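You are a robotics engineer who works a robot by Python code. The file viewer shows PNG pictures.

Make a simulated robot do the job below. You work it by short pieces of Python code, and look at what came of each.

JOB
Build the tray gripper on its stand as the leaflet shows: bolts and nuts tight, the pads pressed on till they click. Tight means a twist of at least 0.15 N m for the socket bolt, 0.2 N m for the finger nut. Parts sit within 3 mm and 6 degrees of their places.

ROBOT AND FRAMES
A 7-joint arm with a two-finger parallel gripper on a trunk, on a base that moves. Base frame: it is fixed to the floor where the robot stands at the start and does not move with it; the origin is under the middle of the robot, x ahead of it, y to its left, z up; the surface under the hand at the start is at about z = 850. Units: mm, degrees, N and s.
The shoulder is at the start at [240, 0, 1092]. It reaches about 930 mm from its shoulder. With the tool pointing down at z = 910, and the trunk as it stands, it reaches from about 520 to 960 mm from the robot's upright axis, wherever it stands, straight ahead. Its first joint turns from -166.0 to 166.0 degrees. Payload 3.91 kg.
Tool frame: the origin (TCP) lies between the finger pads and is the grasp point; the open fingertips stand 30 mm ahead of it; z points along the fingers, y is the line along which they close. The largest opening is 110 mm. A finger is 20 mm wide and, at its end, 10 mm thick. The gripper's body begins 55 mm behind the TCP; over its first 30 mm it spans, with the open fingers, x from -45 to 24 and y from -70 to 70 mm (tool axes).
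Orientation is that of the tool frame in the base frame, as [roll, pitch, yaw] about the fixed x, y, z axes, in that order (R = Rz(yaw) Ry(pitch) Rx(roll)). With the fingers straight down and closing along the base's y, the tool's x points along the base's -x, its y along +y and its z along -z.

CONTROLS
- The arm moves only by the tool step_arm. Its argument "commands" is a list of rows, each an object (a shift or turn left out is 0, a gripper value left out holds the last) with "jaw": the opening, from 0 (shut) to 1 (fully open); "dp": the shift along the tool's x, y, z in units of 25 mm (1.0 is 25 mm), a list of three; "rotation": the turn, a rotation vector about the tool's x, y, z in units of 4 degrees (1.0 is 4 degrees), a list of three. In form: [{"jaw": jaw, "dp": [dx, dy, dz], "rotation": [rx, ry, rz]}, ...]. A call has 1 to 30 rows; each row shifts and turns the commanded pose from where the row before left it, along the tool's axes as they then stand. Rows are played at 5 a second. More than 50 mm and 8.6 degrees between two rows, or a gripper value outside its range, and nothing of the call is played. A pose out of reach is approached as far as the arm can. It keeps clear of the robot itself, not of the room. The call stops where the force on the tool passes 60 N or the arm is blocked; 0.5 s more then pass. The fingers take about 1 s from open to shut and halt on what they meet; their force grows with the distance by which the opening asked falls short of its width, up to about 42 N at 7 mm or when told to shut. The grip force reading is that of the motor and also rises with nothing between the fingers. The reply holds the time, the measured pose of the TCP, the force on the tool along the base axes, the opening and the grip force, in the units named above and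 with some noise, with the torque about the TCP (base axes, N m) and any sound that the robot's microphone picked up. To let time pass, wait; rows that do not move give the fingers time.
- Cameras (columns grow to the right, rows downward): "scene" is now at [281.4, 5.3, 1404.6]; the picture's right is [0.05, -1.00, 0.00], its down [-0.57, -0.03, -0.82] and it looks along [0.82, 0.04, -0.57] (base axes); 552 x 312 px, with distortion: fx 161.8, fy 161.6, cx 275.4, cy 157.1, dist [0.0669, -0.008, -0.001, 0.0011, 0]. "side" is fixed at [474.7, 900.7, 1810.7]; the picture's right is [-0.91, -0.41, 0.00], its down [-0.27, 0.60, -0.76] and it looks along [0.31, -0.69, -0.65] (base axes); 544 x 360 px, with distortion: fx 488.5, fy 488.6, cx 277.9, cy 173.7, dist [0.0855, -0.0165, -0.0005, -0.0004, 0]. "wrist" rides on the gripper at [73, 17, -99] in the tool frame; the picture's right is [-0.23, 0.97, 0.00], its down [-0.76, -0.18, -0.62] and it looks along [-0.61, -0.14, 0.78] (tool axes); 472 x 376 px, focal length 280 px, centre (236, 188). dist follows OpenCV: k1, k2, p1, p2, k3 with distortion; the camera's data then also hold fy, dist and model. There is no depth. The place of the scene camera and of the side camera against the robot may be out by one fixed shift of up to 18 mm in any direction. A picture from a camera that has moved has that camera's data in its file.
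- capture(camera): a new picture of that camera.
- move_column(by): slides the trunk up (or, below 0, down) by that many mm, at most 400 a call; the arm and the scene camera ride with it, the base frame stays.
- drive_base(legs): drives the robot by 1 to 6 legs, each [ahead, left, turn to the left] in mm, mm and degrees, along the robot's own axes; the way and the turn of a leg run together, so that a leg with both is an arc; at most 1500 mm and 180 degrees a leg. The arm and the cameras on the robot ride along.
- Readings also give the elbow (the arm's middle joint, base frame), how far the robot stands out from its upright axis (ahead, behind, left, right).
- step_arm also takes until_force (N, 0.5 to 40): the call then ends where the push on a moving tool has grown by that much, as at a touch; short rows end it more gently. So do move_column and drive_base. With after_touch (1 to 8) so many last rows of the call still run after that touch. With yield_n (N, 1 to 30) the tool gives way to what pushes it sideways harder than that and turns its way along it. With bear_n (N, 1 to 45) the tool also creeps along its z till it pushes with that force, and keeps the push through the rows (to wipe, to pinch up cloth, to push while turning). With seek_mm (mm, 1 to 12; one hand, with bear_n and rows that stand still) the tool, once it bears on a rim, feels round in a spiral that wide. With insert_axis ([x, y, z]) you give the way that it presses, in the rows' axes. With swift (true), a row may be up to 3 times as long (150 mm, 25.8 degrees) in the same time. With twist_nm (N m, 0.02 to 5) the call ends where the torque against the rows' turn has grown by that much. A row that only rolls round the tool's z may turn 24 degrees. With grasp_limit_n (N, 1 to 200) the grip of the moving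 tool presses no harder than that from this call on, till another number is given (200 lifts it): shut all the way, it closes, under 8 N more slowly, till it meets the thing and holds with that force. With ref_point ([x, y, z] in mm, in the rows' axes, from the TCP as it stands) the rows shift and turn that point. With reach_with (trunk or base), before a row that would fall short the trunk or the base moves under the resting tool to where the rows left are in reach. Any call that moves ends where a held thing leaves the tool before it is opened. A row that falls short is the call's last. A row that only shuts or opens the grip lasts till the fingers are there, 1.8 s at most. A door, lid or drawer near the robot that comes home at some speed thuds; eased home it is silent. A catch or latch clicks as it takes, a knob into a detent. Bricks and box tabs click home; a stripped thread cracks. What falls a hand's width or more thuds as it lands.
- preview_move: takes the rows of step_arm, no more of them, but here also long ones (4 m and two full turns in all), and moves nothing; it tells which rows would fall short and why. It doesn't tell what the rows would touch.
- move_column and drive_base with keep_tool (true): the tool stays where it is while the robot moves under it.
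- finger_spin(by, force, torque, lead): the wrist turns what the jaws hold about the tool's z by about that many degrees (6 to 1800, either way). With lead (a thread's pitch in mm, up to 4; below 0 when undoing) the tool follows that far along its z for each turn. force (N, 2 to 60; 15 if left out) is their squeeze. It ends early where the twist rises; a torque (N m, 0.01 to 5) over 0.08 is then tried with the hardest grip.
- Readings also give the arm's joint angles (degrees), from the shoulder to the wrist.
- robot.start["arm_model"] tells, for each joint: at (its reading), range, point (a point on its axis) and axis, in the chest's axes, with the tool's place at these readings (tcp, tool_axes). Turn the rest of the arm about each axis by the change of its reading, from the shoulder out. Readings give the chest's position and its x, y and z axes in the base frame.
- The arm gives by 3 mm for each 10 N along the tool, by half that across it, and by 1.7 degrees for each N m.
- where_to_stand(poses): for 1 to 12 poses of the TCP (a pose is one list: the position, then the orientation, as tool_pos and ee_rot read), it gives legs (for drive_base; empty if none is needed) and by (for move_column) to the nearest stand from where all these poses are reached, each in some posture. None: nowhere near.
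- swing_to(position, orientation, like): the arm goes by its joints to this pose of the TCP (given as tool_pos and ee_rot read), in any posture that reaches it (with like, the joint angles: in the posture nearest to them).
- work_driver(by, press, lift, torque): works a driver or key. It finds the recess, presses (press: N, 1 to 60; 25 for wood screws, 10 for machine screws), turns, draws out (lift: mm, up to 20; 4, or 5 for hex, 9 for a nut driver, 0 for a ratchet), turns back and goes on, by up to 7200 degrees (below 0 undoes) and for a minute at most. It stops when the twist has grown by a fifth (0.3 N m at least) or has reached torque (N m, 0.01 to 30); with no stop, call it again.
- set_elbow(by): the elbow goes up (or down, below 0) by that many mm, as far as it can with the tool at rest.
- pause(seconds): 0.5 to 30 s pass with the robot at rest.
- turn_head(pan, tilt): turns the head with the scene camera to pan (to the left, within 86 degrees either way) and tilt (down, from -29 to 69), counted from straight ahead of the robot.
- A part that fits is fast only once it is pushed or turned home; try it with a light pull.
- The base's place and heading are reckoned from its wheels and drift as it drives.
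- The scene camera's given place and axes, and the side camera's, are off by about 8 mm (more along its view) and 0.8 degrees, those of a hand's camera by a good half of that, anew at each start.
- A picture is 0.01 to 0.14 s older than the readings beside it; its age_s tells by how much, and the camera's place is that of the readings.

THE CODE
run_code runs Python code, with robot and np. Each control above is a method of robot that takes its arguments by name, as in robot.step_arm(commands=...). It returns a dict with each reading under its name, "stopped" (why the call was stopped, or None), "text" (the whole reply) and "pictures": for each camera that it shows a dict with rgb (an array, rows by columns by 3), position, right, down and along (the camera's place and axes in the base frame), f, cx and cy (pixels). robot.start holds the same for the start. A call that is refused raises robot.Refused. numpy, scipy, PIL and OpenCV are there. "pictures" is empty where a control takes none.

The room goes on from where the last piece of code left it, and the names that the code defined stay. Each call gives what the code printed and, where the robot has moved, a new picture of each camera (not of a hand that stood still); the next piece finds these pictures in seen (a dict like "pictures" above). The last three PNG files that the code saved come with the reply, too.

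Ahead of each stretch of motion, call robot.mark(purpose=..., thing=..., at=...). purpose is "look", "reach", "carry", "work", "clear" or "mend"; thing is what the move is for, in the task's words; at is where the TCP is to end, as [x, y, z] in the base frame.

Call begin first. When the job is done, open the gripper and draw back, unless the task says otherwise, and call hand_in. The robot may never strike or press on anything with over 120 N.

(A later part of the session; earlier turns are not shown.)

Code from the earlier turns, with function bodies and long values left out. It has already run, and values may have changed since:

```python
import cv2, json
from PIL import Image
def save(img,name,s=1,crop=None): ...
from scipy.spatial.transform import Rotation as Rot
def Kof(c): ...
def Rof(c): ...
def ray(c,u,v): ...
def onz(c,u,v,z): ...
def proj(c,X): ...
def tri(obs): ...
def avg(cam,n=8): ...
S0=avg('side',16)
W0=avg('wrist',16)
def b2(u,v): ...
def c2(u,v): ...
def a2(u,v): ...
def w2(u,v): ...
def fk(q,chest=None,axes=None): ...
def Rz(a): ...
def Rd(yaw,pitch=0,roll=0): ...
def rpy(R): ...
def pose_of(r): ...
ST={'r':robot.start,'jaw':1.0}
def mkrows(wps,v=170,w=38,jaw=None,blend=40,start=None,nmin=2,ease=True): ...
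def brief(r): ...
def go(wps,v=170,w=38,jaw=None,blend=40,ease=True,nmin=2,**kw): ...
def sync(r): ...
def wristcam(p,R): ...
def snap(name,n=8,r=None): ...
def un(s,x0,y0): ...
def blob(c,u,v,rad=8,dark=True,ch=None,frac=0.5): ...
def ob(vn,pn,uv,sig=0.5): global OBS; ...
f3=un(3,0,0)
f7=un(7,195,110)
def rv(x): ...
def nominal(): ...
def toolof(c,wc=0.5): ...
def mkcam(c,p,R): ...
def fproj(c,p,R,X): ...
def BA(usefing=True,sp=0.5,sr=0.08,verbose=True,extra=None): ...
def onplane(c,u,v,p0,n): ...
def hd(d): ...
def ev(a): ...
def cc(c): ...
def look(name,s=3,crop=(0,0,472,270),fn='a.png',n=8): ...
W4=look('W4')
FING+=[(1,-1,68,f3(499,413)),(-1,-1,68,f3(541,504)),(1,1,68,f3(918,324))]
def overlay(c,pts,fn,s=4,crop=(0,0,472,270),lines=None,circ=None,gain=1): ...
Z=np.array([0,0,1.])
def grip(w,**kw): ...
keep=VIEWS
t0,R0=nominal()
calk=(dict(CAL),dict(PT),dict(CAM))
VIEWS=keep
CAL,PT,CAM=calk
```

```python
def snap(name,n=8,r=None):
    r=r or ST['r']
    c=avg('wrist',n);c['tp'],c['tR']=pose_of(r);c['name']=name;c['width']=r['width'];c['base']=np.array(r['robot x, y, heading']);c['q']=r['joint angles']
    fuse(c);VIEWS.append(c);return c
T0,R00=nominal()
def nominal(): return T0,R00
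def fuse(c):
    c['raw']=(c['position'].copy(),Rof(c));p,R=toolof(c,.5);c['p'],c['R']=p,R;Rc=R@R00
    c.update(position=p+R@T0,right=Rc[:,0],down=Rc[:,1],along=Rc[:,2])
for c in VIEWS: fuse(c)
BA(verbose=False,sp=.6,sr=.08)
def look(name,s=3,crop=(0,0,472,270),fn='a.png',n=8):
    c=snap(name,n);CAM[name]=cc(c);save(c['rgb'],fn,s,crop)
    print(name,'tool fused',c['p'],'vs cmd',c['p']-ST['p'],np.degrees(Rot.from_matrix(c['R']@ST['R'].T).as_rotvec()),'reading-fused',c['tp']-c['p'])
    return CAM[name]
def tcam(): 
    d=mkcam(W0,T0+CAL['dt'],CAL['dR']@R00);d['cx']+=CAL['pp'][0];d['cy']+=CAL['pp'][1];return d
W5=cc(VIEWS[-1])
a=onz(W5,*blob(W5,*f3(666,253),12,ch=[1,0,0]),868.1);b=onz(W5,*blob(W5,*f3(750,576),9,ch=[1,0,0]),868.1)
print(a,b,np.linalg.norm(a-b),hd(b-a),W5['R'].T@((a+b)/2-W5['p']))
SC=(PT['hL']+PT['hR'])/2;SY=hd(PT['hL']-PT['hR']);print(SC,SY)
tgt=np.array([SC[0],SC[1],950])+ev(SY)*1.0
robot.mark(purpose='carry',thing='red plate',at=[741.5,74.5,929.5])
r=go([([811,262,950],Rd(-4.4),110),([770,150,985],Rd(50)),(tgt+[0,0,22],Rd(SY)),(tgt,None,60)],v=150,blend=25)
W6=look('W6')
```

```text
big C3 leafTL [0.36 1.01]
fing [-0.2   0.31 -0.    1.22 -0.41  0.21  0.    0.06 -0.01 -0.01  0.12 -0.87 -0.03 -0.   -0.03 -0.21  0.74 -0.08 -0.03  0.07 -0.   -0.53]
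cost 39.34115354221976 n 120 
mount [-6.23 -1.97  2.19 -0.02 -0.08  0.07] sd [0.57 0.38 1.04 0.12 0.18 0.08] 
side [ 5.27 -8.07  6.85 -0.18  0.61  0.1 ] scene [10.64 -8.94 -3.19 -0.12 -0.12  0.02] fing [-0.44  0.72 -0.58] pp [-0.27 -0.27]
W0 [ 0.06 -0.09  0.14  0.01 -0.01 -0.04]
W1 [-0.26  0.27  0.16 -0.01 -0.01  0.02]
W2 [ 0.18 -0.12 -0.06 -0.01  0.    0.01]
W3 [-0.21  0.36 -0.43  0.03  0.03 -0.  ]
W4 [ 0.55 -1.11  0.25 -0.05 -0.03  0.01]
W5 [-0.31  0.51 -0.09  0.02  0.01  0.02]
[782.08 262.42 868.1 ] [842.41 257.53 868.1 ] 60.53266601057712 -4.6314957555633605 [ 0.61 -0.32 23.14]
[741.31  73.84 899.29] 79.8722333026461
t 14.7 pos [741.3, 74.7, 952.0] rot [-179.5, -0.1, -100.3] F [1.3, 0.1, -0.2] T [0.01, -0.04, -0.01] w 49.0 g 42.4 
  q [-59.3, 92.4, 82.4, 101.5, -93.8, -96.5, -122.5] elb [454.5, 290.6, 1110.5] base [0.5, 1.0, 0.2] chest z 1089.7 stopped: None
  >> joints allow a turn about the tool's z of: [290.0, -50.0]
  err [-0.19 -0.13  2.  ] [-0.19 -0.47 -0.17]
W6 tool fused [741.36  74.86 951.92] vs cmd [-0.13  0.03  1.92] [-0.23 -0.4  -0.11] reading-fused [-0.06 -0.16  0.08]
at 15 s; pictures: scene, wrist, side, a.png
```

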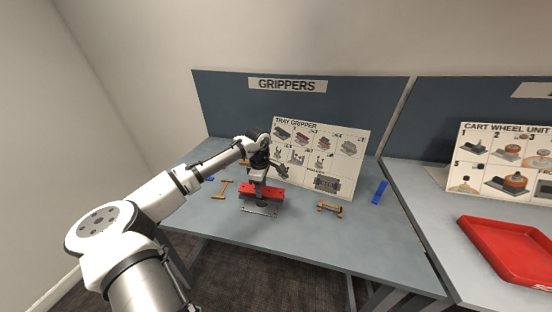

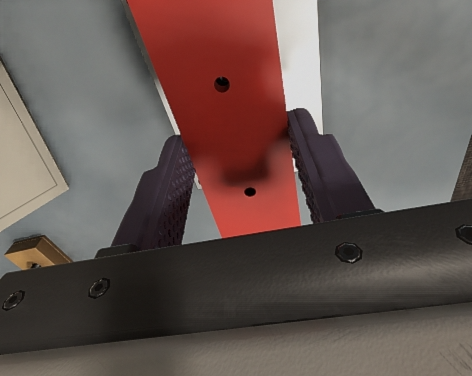

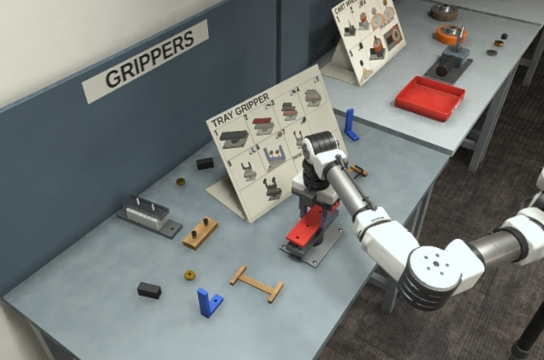

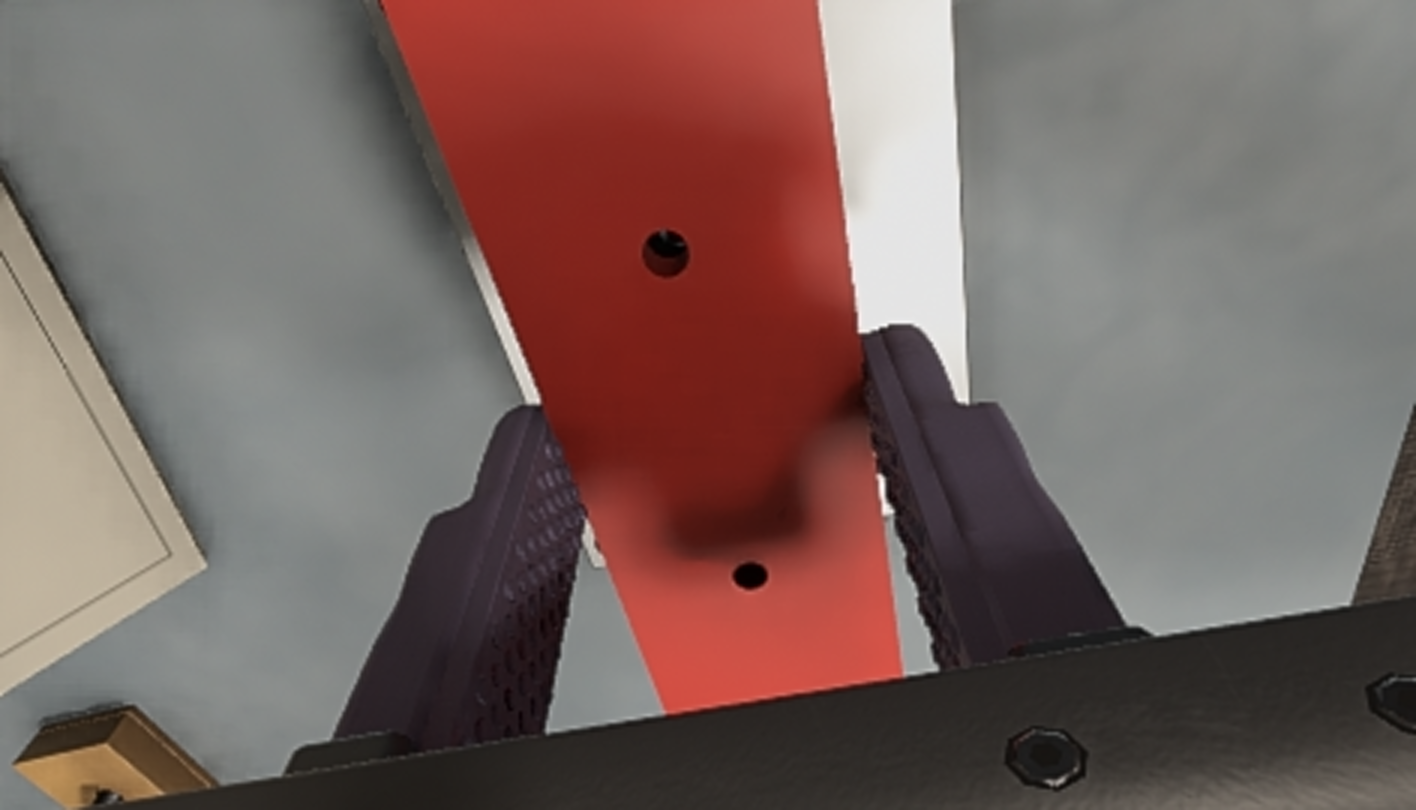

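```python
print(proj(W6,[PT['leafBL'],PT['bFL']]),f3(207,567),f3(593,568))
ob('W6','leafBL',f3(207,567));ob('W6','bFL',f3(593,568))
def extra(P):
    d=lambda a,b:np.linalg.norm(P[a]-P[b])
    return np.array([(d('r2','r3')-60)/.1,(d('pinL','pinR')-60)/.2,(d('r1','r4')-d('hL','hR'))/.1,*(((P['pinL']+P['pinR'])-(P['hL']+P['hR']))[:2]/.2)])
BA(verbose=False,sp=.6,sr=.08,extra=extra)
for n in ['r1','r2','r3','r4','hL','hR','pinL','pinR','f1h','leafBL','bFL']:print(n,PT[n])
SC=(PT['hL']+PT['hR'])/2;SY=hd(PT['hL']-PT['hR']);print(SC,SY,np.linalg.norm(PT['hL']-PT['hR']))
def SP(a,b,z): return SC+a*ev(SY)+b*ev(SY+90)+z*Z
W6=CAM['W6']
ua=blob(VIEWS[-2],*f3(666,253),12,ch=[1,0,0]);ub=blob(VIEWS[-2],*f3(750,576),9,ch=[1,0,0])
tc=tcam()
for zz in (22,23):
    a=onz(tc,*ua,zz);b=onz(tc,*ub,zz);print(a,b,np.linalg.norm(a-b))
    Rt=Rof(W6)@Rof(tc).T;pt=W6['position']-Rt@tc['position'];print(pt,pt+Rt@a-SP(-30,0,0),pt+Rt@b-SP(30,0,0))
overlay(W6,None,'a.png',4,(60,0,380,240),lines=[[SP(-60,-25,0),SP(60,-25,0)],[PT['bNL'],PT['bNL']-140*ev(SY)],[PT['bFL'],PT['bFR']]])
overlay(W6,None,'b.png',20,(205,65,240,100),circ=[(SP(-30,0,15),2),(SP(-30,0,14),3)],gain=2)
```

```text
[[ 67.05 186.8 ]
 [196.26 187.49]] (68.66666666666667, 188.66666666666666) (197.33333333333334, 189.0)
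  big W1 leafTR [0.25 1.  ]
  big C3 leafTL [0.38 1.02]
fing [-0.31  0.31 -0.11  1.2  -0.33  0.23  0.06  0.08  0.03 -0.03  0.15 -0.9  -0.04  0.02 -0.05 -0.18  0.69 -0.04 -0.08  0.1   0.09 -0.56]
cost 41.67887783374991 n 129 
mount [-5.99 -2.1   1.84 -0.07 -0.07  0.06] sd [0.56 0.34 0.99 0.11 0.17 0.08] 
side [ 6.15 -8.28  7.72 -0.16  0.66  0.08] scene [10.69 -8.23 -2.83 -0.11 -0.11  0.01] fing [-0.4   0.87 -0.43] pp [-0.32 -0.27]
W0 [ 0.07 -0.02  0.14  0.02 -0.01 -0.03]
W1 [-0.23  0.3   0.26 -0.01 -0.02  0.02]
W2 [ 0.19  0.05 -0.28  0.   -0.    0.  ]
W3 [-0.26  0.37 -0.33  0.03  0.04  0.01]
W4 [ 0.49 -0.98  0.35 -0.05 -0.03  0.01]
W5 [-0.37  0.59  0.01  0.02  0.01  0.03]
W6 [ 0.08 -0.44 -0.16 -0.03  0.   -0.02]
r1 [886.77 256.1  869.87]
r2 [840.88 259.54 869.89]
r3 [781.08 264.34 869.91]
r4 [735.31 267.88 869.9 ]
hL [754.41 149.13 899.79]
hR [727.65  -0.42 899.88]
pinL [746.44 103.88 917.17]
pinR [735.68  44.85 917.17]
f1h [874.28 345.66 859.93]
leafBL [915.4   94.06 854.17]
bFL [807.99 137.87 856.9 ]
[741.03  74.36 899.84] 79.8536562579895 151.9258017156375
[31.34 -0.16 22.  ] [-28.6   -0.22  22.  ] 59.93301942122363
[741.46  74.35 951.72] [ 0.44 -1.44 29.99] [ 0.62 -1.54 29.79]
[31.02 -0.28 23.  ] [-29.41  -0.35  23.  ] 60.43602103340336
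[741.46  74.35 951.72] [ 0.63 -1.16 28.99] [ 0.89 -0.76 28.79]
at 15 s; pictures: a.png, b.png
```

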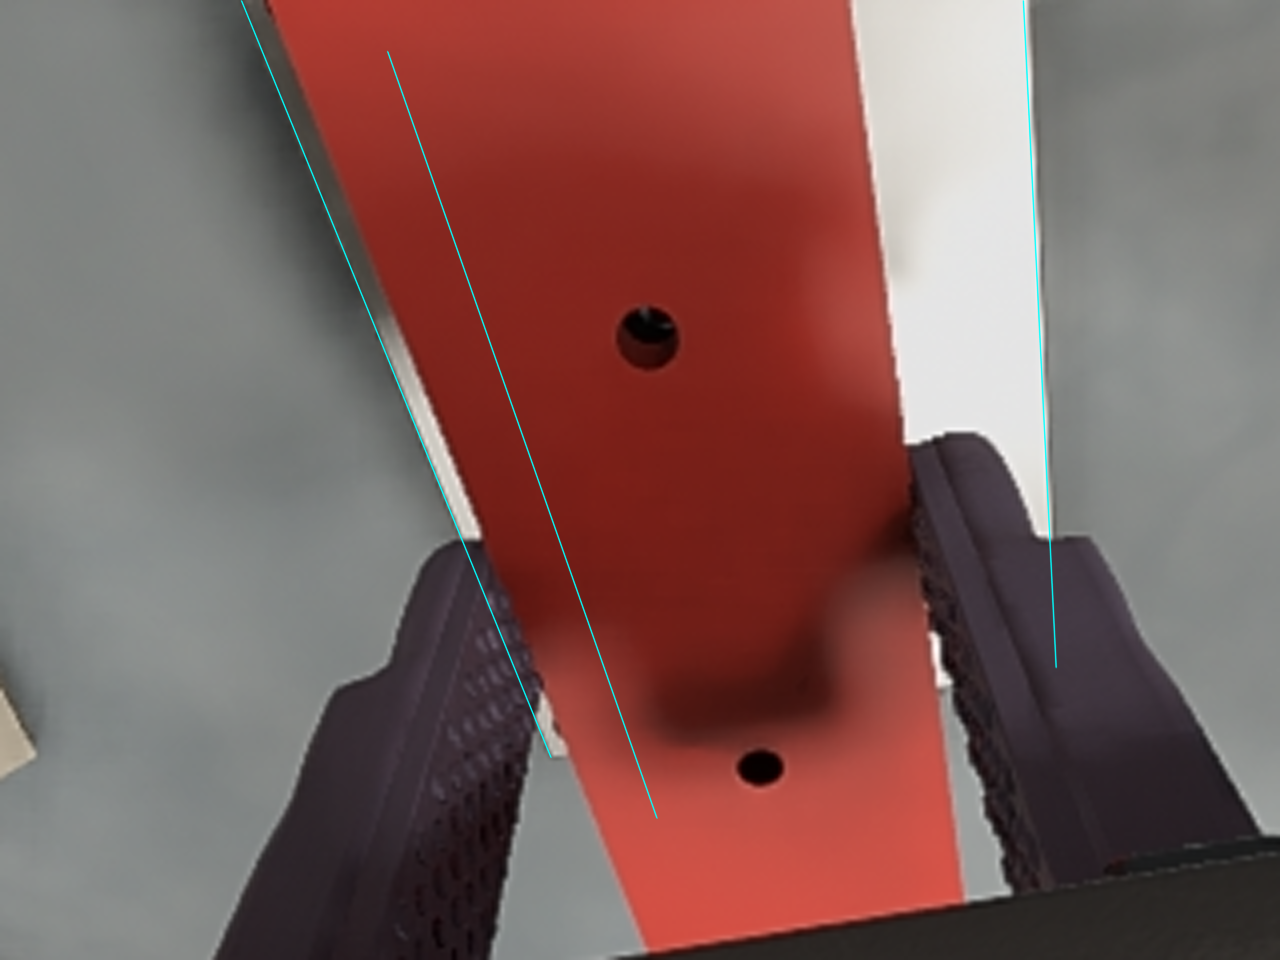

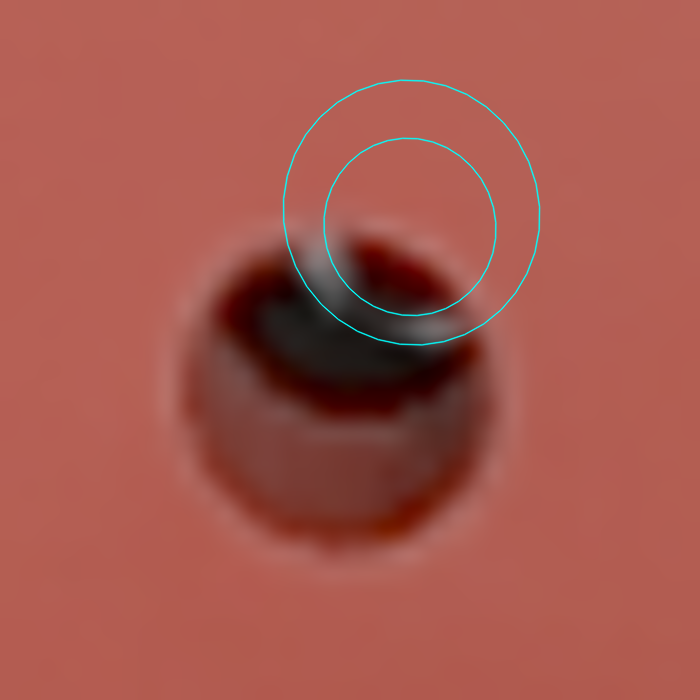

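```python
p=ST['p']+[-0.5,1.2,0]
r=go([(p-[0,0,3],None),(p-[0,0,24],None)],v=20,blend=2,until_force=6)
W7=look('W7')
```

```text
t 16.3 pos [740.4, 75.1, 945.3] rot [-179.8, 0.0, -100.2] F [-3.0, 0.3, -2.6] T [-0.01, 0.13, 0.01] w 49.0 g 42.2 
  q [-59.2, 91.9, 82.8, 101.5, -93.3, -96.6, -122.5] elb [455.1, 292.6, 1107.5] base [0.5, 1.0, 0.2] chest z 1089.7 stopped: stopped in row 5: the force on the tool changed by as much as was asked; the commanded pose now lies on the row's line, as far along as the tool got
  >> joints allow a turn about the tool's z of: [290.0, -50.0]
  >> stopped in row 5: the force on the tool changed by as much as was asked; the commanded pose now lies on the row's line, as far along as the tool got
  err [-0.59 -0.93 19.3 ] [-0.04 -0.2  -0.07]
W7 tool fused [740.12  75.54 945.52] vs cmd [-0.28  0.44  0.22] [-0.02  0.09  0.09] reading-fused [ 0.28 -0.44 -0.22]
at 16 s; pictures: scene, wrist, side, a.png
```

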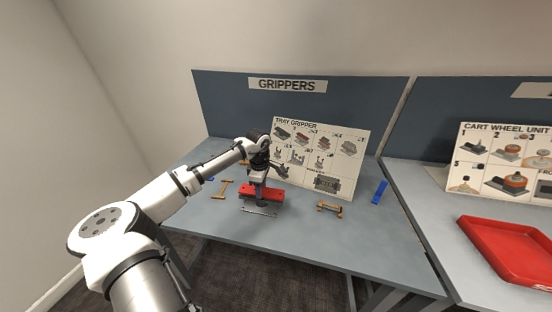

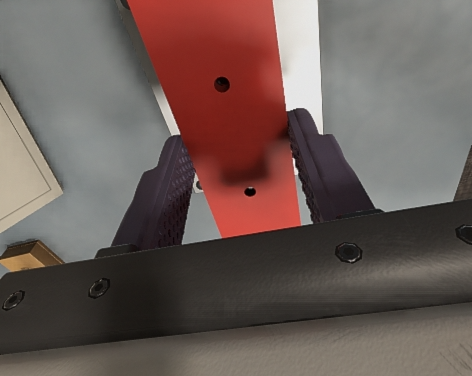

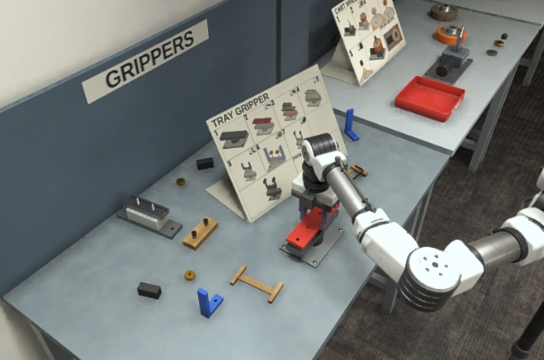

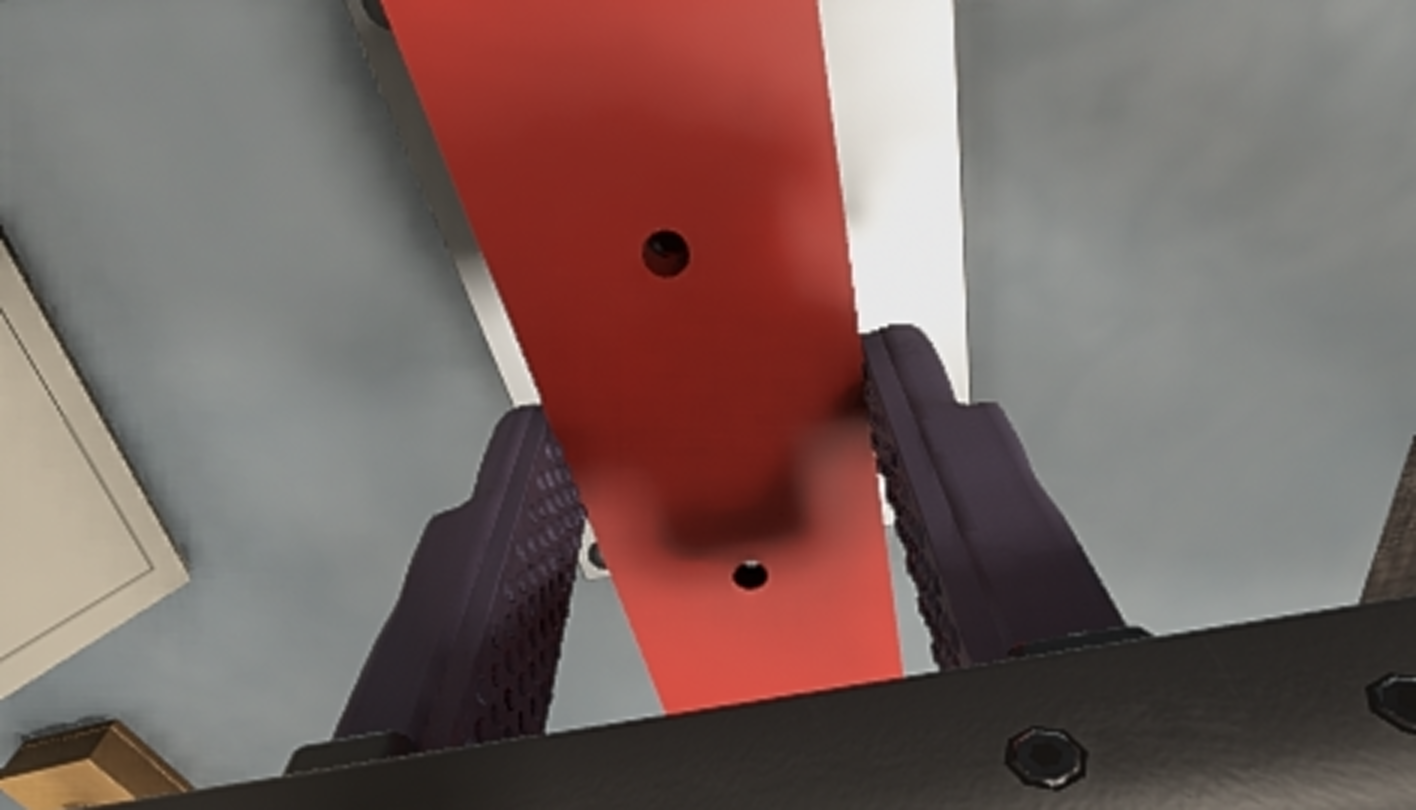

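```python
p=ST['p']+[-0.6,0,0]
r=go([(p-[0,0,1],None),(p-[0,0,19],None)],v=15,blend=1,until_force=14)
W8=look('W8')
```

```text
t 18.4 pos [741.7, 75.3, 930.5] rot [-179.9, 0.2, -100.1] F [-3.2, 2.2, 11.5] T [0.11, 0.14, -0.04] w 49.0 g 42.6 
  q [-59.3, 90.5, 84.0, 101.8, -91.5, -95.8, -122.5] elb [454.6, 292.7, 1097.4] base [0.5, 1.0, 0.2] chest z 1091.2 stopped: None
  >> joints allow a turn about the tool's z of: [290.0, -50.0]
  err [1.9 0.2 4.2] [0.21 0.06 0.1 ]
W8 tool fused [740.83  75.95 930.12] vs cmd [1.03 0.85 3.82] [0.21 0.1  0.08] reading-fused [ 0.87 -0.65  0.38]
at 18 s; pictures: scene, wrist, side, a.png
```

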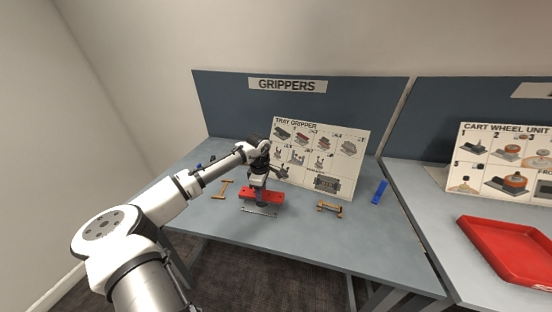

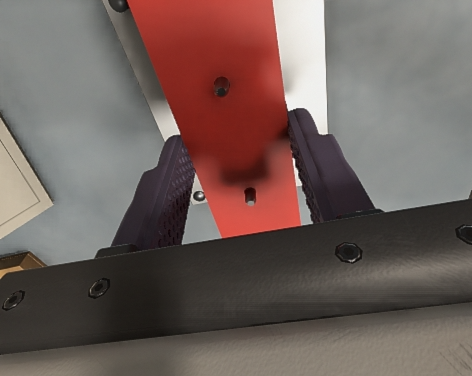

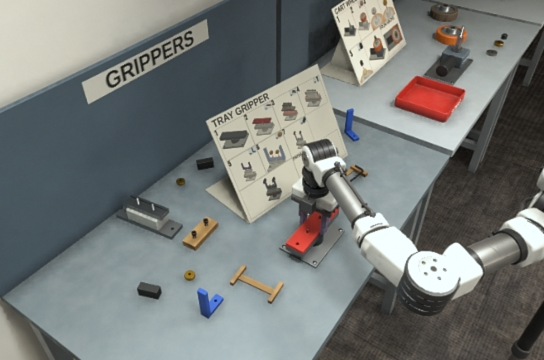

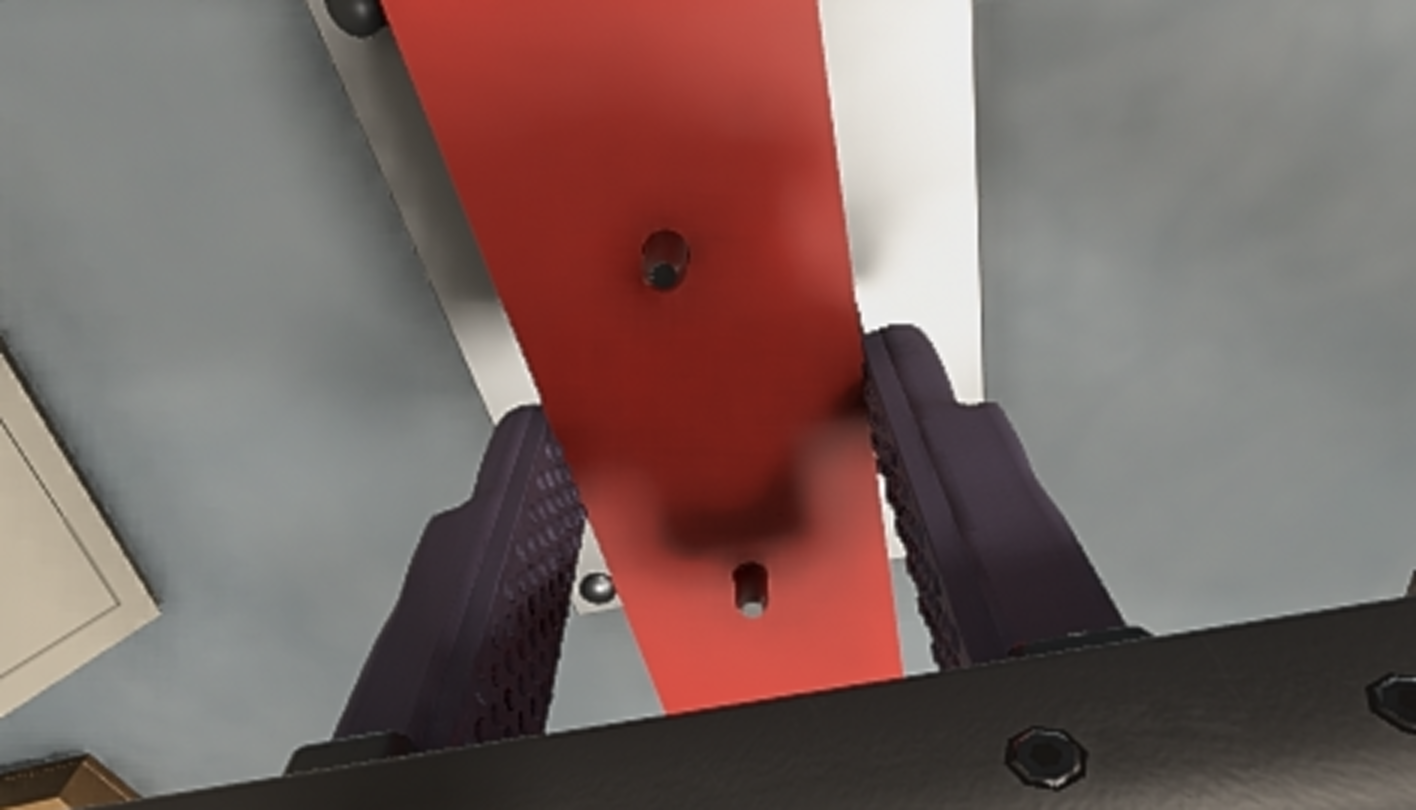

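```python
ob('W7','leafBL',f3(190,579));ob('W7','bFL',f3(586,578));ob('W8','leafBL',f3(161,613));ob('W8','bFL',f3(579,613))
ob('W8','pinR',f3(662,276));ob('W8','pinL',f3(752,610))
BA(verbose=False,sp=.6,sr=.08,extra=extra)
for n in ['hL','hR','pinL','pinR','f1h','f2h','leafBL','leafTL','leafTR','bFL','bodyhN','boltL','boltR','nut1']:print(n,PT[n])
SC=(PT['hL']+PT['hR'])/2;SY=hd(PT['hL']-PT['hR']);print(SC,SY)
S=CAM['S0'];C=CAM['C3'];f25=un(2.5,0,0)
for p in [(7,742),(290,528),(400,448),(530,352)]: print('back',onz(S,*f25(*p),852))
print('studs',tri([(S,*b2(210,257)),(C,*f7(374,212))]),tri([(S,*b2(150,233)),(C,*f7(386,190))]))
for p in [(210,257),(150,233)]: print(onz(S,*b2(*p),918))
for p in [(287,387),(330,342),(66,298)]: print(onz(S,*b2(*p),862))
print('nut2',onz(S,*b2(322,163),860),'pad2',onz(S,*b2(420,95),862),'pad1',onz(S,*b2(197,601),862),'leafback',onz(S,*b2(422,200),853))
nb=ev(-10.2);pb=onz(S,*f25(400,448),852);print(onplane(C,*f25(480,175),pb,nb),onplane(C,*f25(1023,193),pb,nb))
save(S0['rgb'],'a.png',14,(110,185,195,245))
```

```text
big W1 leafTR [0.25 1.03]
  big C3 leafTL [0.38 1.02]
fing [-0.34  0.28 -0.11  1.17 -0.28  0.25  0.1   0.09  0.03 -0.05  0.18 -0.93 -0.03  0.05 -0.05 -0.17  0.68 -0.02 -0.1   0.12  0.11 -0.58]
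cost 43.51577400712544 n 141 
mount [-6.04 -1.99  1.67 -0.05 -0.01  0.08] sd [0.49 0.32 0.95 0.1  0.15 0.08] 
side [ 6.77 -8.11  8.03 -0.16  0.71  0.07] scene [10.61 -8.25 -2.61 -0.12 -0.08 -0.  ] fing [-0.4   0.93 -0.38] pp [-0.29 -0.26]
W0 [ 0.08  0.05  0.19  0.03 -0.02 -0.02]
W1 [-0.22  0.26  0.28 -0.01 -0.02  0.02]
W2 [ 0.12  0.03 -0.26  0.    0.    0.02]
W3 [-0.32  0.37 -0.33  0.03  0.04  0.01]
W4 [ 0.34 -1.02  0.32 -0.05 -0.03  0.  ]
W5 [-0.55  0.56 -0.02  0.02  0.02  0.02]
W6 [-0.12 -0.22 -0.2  -0.02  0.01 -0.  ]
W7 [ 0.48 -0.13  0.19  0.   -0.03 -0.03]
W8 [ 0.14 -0.04 -0.17 -0.01 -0.01 -0.02]
hL [754.15 149.12 899.92]
hR [727.39  -0.42 900.01]
pinL [746.13 103.91 917.56]
pinR [735.48  44.82 917.52]
f1h [874.05 345.61 859.91]
f2h [ 779.16 -399.3   859.92]
leafBL [914.86  94.13 854.49]
leafTL [1058.78   39.97 1109.24]
leafTR [ 911.54 -356.83 1109.19]
bFL [807.58 137.89 857.01]
bodyhN [1086.24  202.41  862.56]
boltL [1015.45  205.07  884.07]
boltR [1011.25  155.4   884.07]
nut1 [966.91 308.24 861.24]
[740.77  74.35 899.97] 79.8545122641718
back [1319.76  527.95  852.  ]
back [1266.93  204.4   852.  ]
back [1235.9    44.19  852.  ]
back [1193.   -184.18  852.  ]
studs (array([1138.41,  199.42,  929.49]), [array([-0.14, -0.49]), array([-0.1 ,  0.19])]) (array([1186.4 ,  197.  ,  927.09]), [array([0.03, 0.11]), array([ 0.02, -0.04])])
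[1145.5   191.82  918.  ]
[1193.92  189.6   918.  ]
[1072.02  226.35  862.  ]
[1068.7   181.42  862.  ]
[1250.03  220.82  862.  ]
nut2 [1172.57   31.53  860.  ] pad2 [1146.88  -63.95  862.  ] pad1 [1026.08  385.71  862.  ] leafback [1090.76   28.75  853.  ]
[1320.81  516.09 1266.7 ] [1129.33 -548.1  1264.48]
at 18 s; pictures: a.png
```

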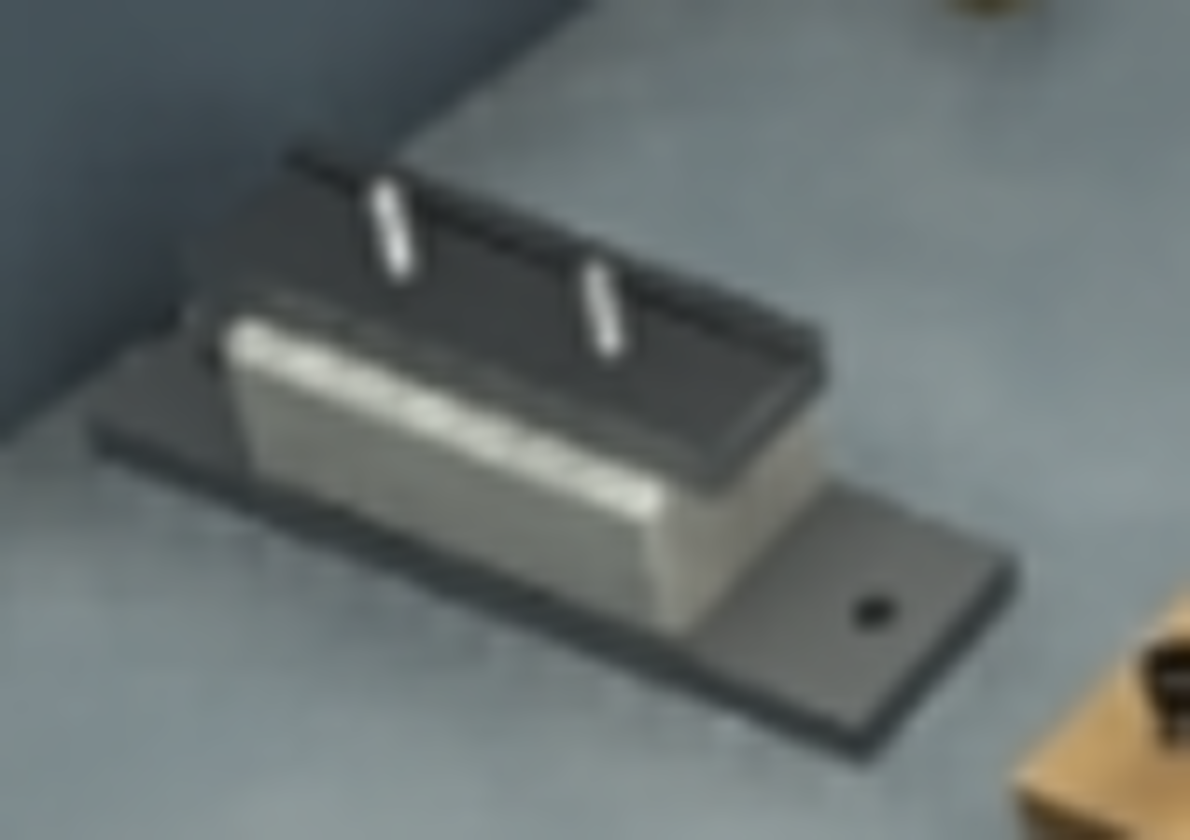

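```python
ST['p']=np.array([740.3,75.3,926.5])
D=np.array([255,90,0.])
wps=[([740.5,75,985],None,110),(np.array([1128,199,1015])-D,Rd(-3))]
rows,path=mkrows(wps+[(np.array([1162,198,900])-D,Rd(-3))])
print(len(rows),robot.preview_move(commands=rows)['text'])
robot.mark(purpose='clear',thing='red plate',at=[740.5,75,985])
grip(72)
robot.mark(purpose='reach',thing='gripper body',at=[1162,198,902])
r=go(wps,blend=30)
W9=look('W9')
print(r['stands out'])
```

```text
20 every row is in reach
t 20.0 pos [742.0, 75.3, 930.6] rot [180.0, 0.2, -100.1] F [1.1, 0.1, 1.0] T [0.02, -0.03, 0.0] w 72.0 g 0.0 
  q [-59.3, 90.5, 83.9, 101.8, -91.6, -95.9, -122.5] elb [454.3, 293.4, 1096.3] base [0.5, 1.0, 0.2] chest z 1090.1 stopped: None
  >> mean force: [-0.16, -0.19, 0.23]
  >> joints allow a turn about the tool's z of: [290.0, -50.0]
t 23.6 pos [873.5, 110.3, 1013.3] rot [179.9, 0.3, 177.0] F [-0.4, -0.7, -0.5] T [0.03, 0.0, -0.01] w 72.0 g 0.1 
  q [-40.7, 97.0, 79.5, 61.8, -91.1, -102.2, -18.9] elb [533.9, 206.8, 1140.9] base [0.5, 1.0, 0.2] chest z 1089.6 stopped: None
  >> joints allow a turn about the tool's z of: [190.0, -150.0]
  err [ 0.5  1.3 -1.7] [ 0.08 -0.3   0.  ]
W9 tool fused [ 873.88  109.98 1013.89] vs cmd [ 0.88  0.98 -1.11] [ 0.07 -0.27  0.03] reading-fused [-0.38  0.32 -0.59]
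[920.0, 340.0, 340.0, 340.0]
at 24 s; pictures: scene, wrist, side, a.png
```

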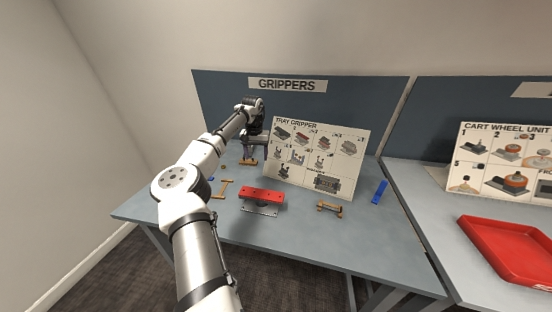

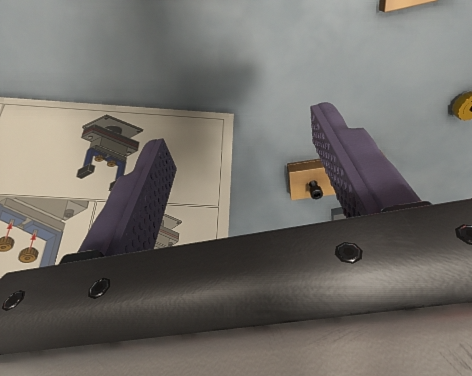

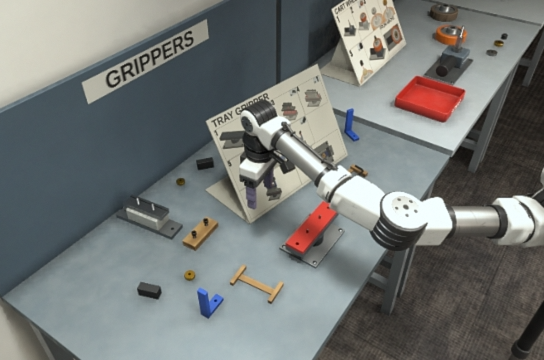

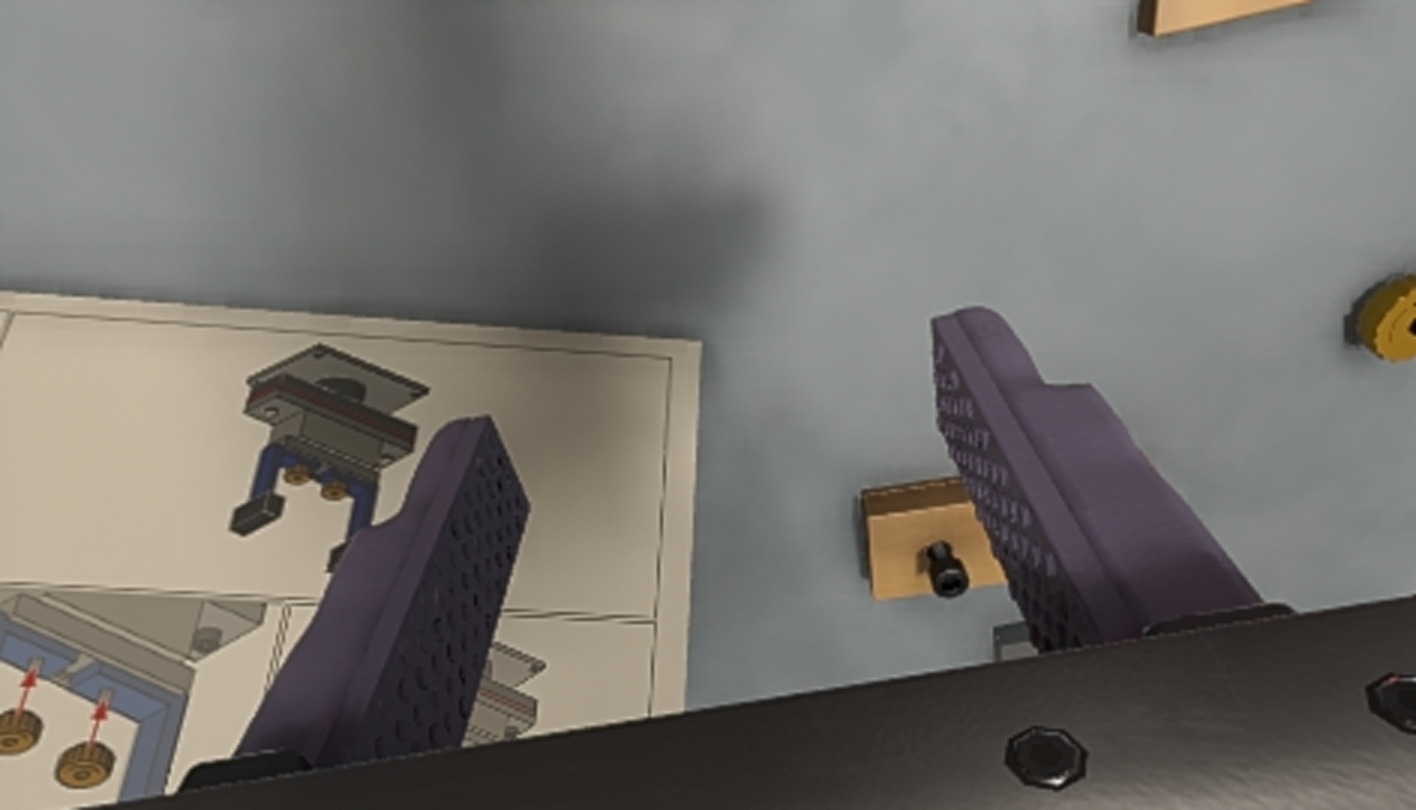

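```python
C9=avg('scene',8);S9=avg('side',8)
ob('W9','leafBL',f3(702,343));ob('W9','boltR',f3(951,581))
def drive(dx,dy,dth=0,**kw):
    b0=np.array(ST['r']['robot x, y, heading']);d=Rz(-b0[2])@np.array([dx,dy,0.])
    r=robot.drive_base(legs=[[float(d[0]),float(d[1]),float(dth)]],**kw)
    b1=np.array(r['robot x, y, heading']);Rr=Rz(b1[2]-b0[2])
    if not kw.get('keep_tool'):
        ST['p']=Rr@(ST['p']-[b0[0],b0[1],0])+[b1[0],b1[1],0];ST['R']=Rr@ST['R']
    ST['r']=r;brief(r);return r
r=drive(255,90)
W10=look('W10');S10=avg('side',8);C10=avg('scene',8)
```

```text
t 25.8 pos [1122.2, 197.6, 1013.2] rot [179.9, 0.2, 177.3] F [-1.3, 0.1, 0.0] T [-0.02, -0.04, -0.01] w 72.0 g 0.1 
  q [-40.8, 97.0, 79.6, 61.9, -91.1, -102.2, -19.0] elb [782.0, 296.3, 1140.0] base [250.8, 89.6, 0.3] chest z 1090.6 stopped: None
W10 tool fused [1122.59  198.03 1012.28] vs cmd [-0.52 -1.1  -2.72] [ 0.13 -0.26  0.16] reading-fused [-0.39 -0.43  0.92]
at 26 s; pictures: scene, wrist, side, a.png
```

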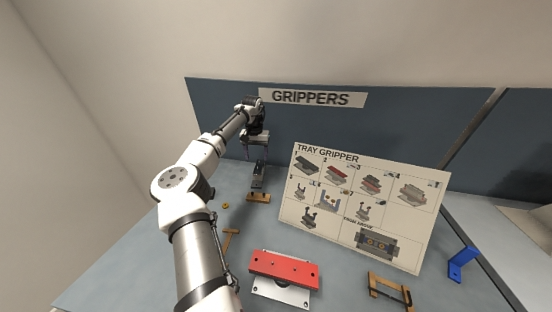

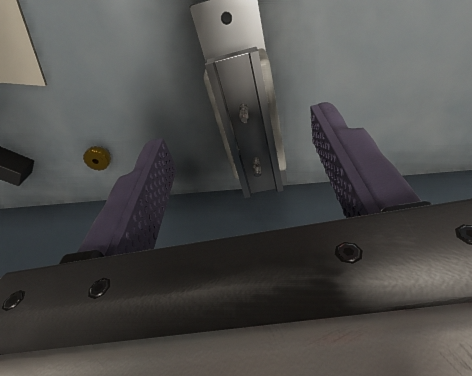

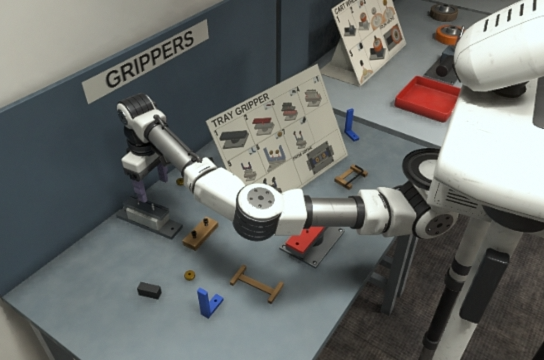

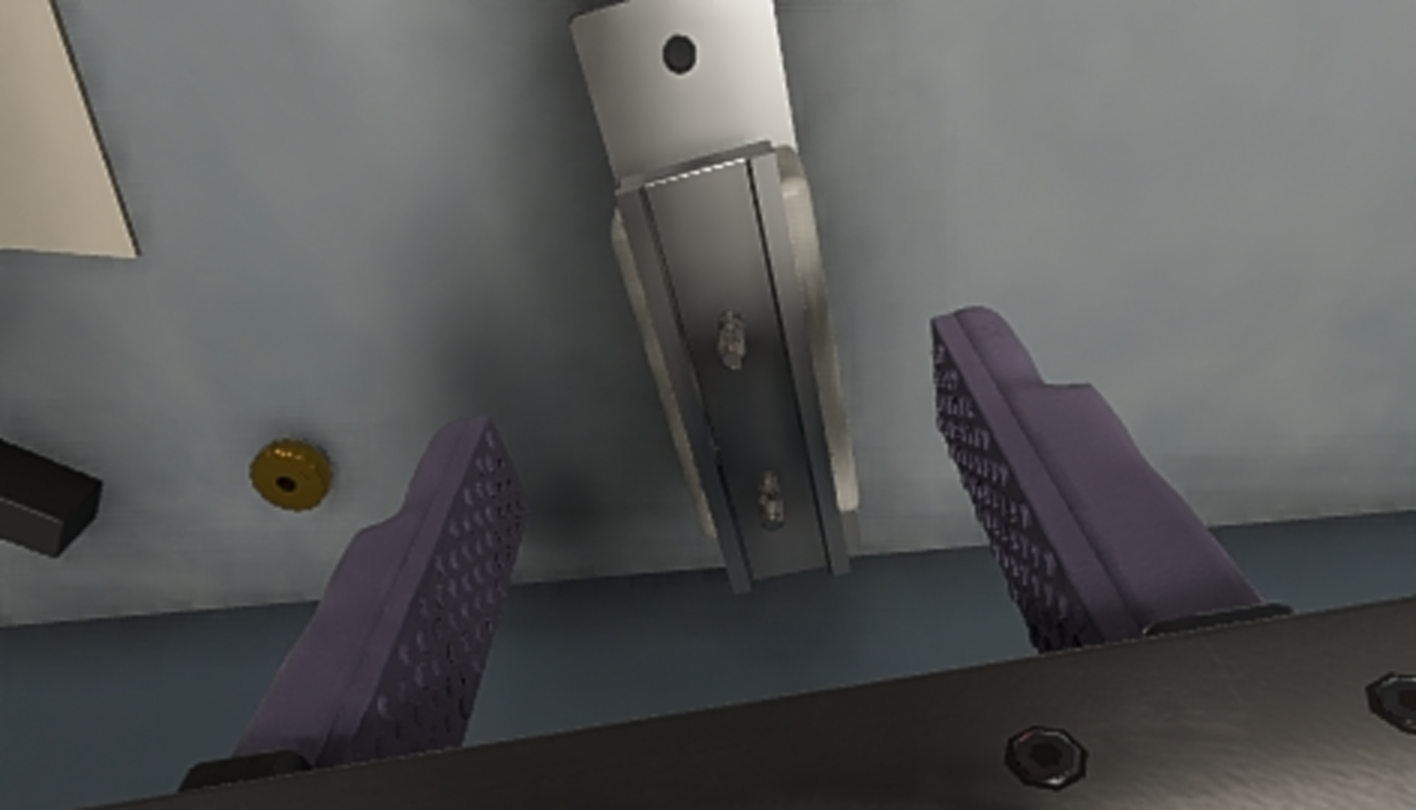

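```python
print('hole',onz(W10,*blob(W10,*f3(680,54),10),862),PT['bodyhN'])
for p in [(733,360),(772,521)]: print('stud',onz(W10,*f3(*p),928))
for p in [(615,192),(776,152),(731,593),(849,572)]: print('rail',onz(W10,*f3(*p),911))
print('corner',onz(W10,*f3(570,23),862))
print('nut2',onz(W10,*f3(286,484),862),'leafback',onz(W10,*f3(137,259),854))
for p in [(0,627),(850,557),(1415,511)]: print('back',onz(W10,*f3(*p),852))
def sc(c):
    d=CAL['scene'];o=mkcam(c,c['position']+d[:3],rv(d[3:])@Rof(c));o['cx']+=CAL['pp'][0];o['cy']+=CAL['pp'][1];return o
overlay(sc(C10),[PT[n] for n in ['leafBL','leafBR','leafTL','leafTR','f2h','boltL','boltR','nut1','lnutL','lnutR','keytip','pinL','pinR']]+[PT['hL']+8*Z,PT['hR']+8*Z],'a.png',5,(210,130,490,312))
overlay(W10,None,'b.png',6,(170,0,310,210),gain=1.6)
```

```text
hole [1084.2   200.52  862.  ] [1086.24  202.41  862.56]
stud [1138.13  198.63  928.  ]
stud [1185.43  196.81  928.  ]
rail [1099.78  182.03  911.  ]
rail [1101.66  218.44  911.  ]
rail [1221.1   176.44  911.  ]
rail [1222.92  213.25  911.  ]
corner [1070.4   176.49  862.  ]
nut2 [1170.41   30.05  862.  ] leafback [1091.18   27.53  854.  ]
back [1204.28 -132.51  852.  ]
back [1265.61  214.17  852.  ]
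back [1302.61  421.87  852.  ]
at 26 s; pictures: a.png, b.png
```

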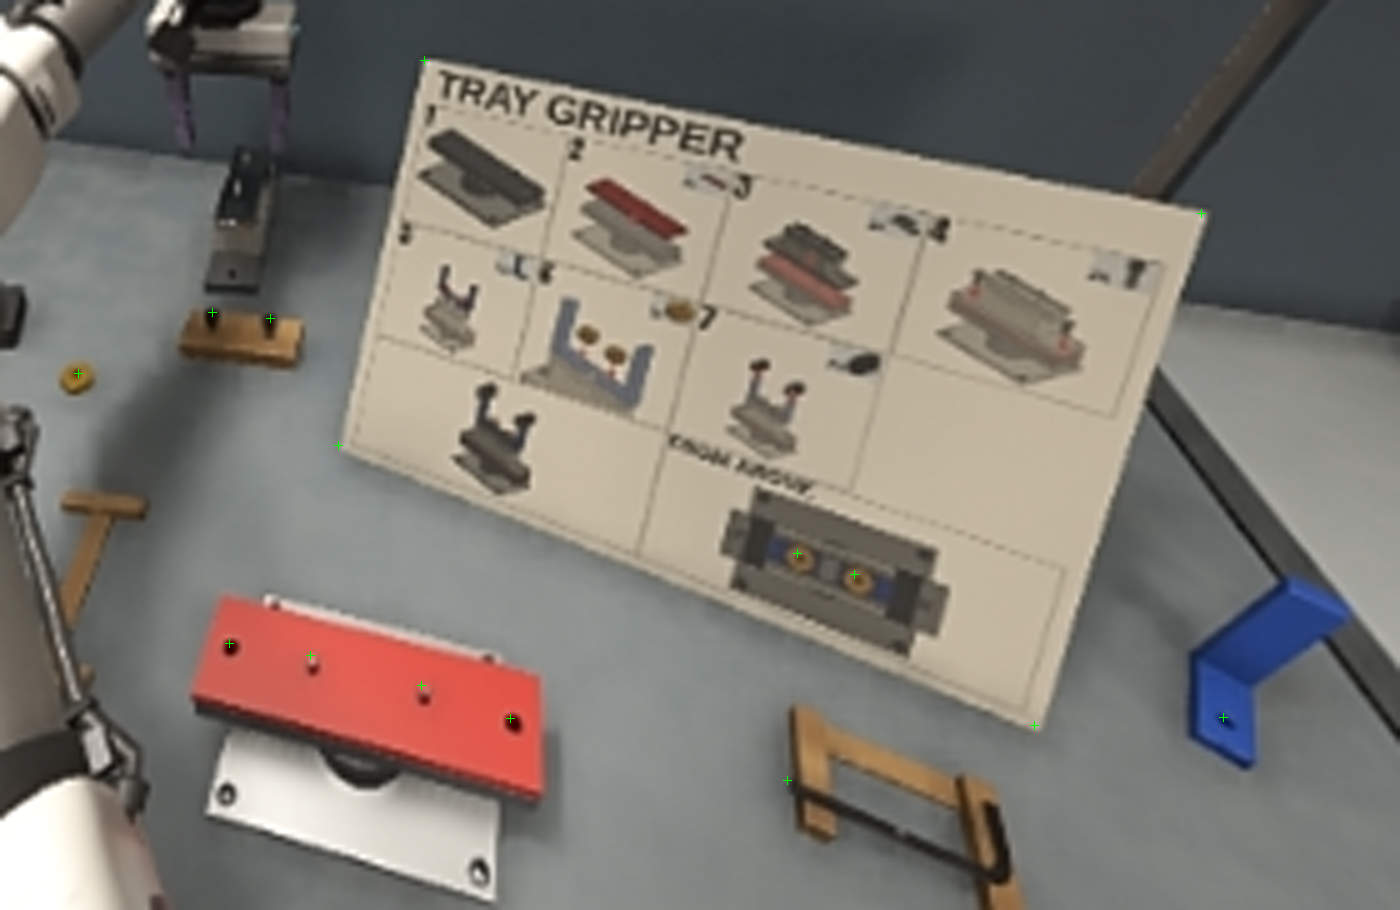

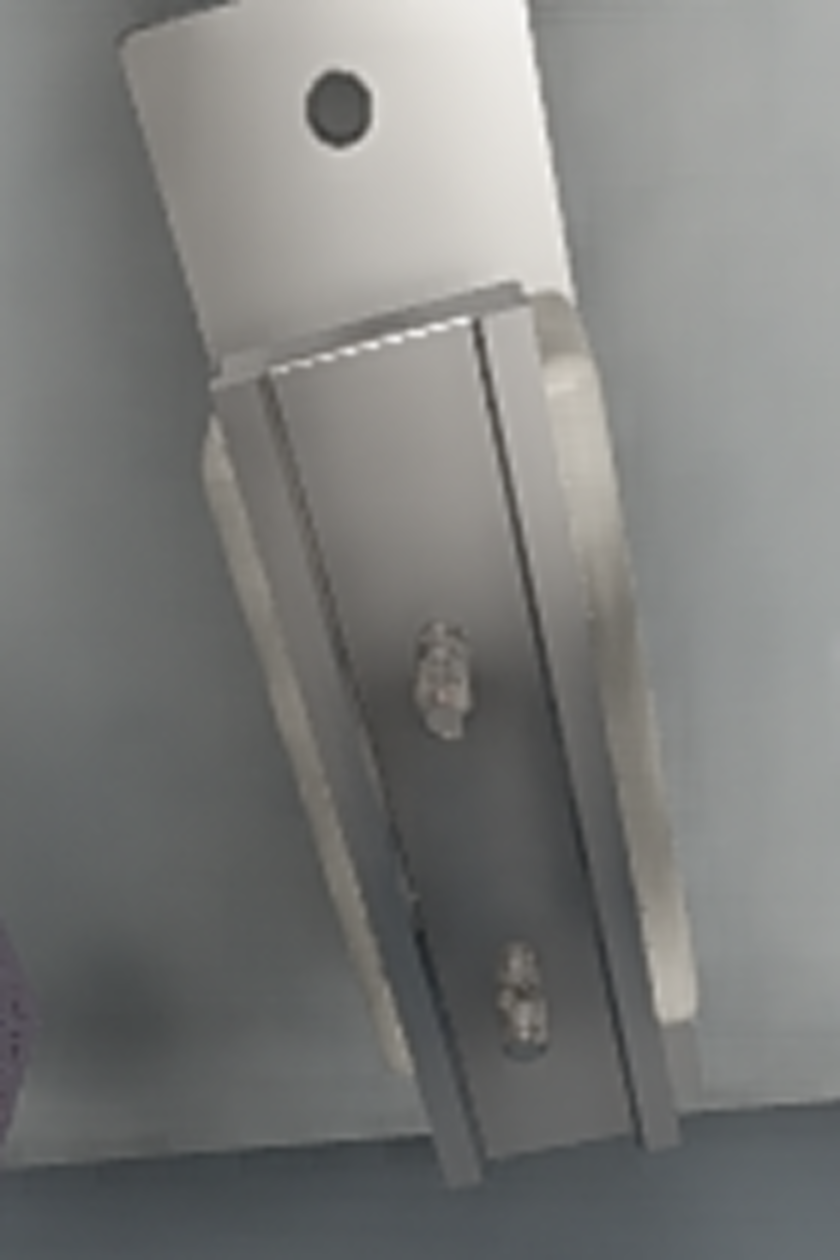

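```python
ST['p']=np.array([1123,198.6,1013.2])
wps=[([1160.2,197.2,962],Rd(-2.55,.2)),([1160.2,197.2,904],None,80)]
print(robot.preview_move(commands=mkrows(wps)[0])['text'])
r=go(wps,v=120,blend=20)
W11=look('W11')
```

```text
every row is in reach
t 27.9 pos [1161.3, 196.5, 904.7] rot [180.0, 0.7, 177.8] F [0.0, -0.1, 0.4] T [0.04, 0.0, 0.0] w 72.0 g 0.0 
  q [-34.9, 88.7, 83.9, 51.7, -84.9, -93.3, -14.2] elb [803.7, 266.2, 1085.9] base [251.2, 89.8, 0.3] chest z 1092.4 stopped: None
  >> joints allow a turn about the tool's z of: [180.0, -160.0]
  err [ 1.1 -0.7  0.7] [-0.02 -0.5   0.35]
W11 tool fused [1161.28  196.71  903.75] vs cmd [ 1.08 -0.49 -0.25] [ 0.03 -0.47  0.27] reading-fused [ 0.02 -0.21  0.95]
at 28 s; pictures: scene, wrist, side, a.png
```

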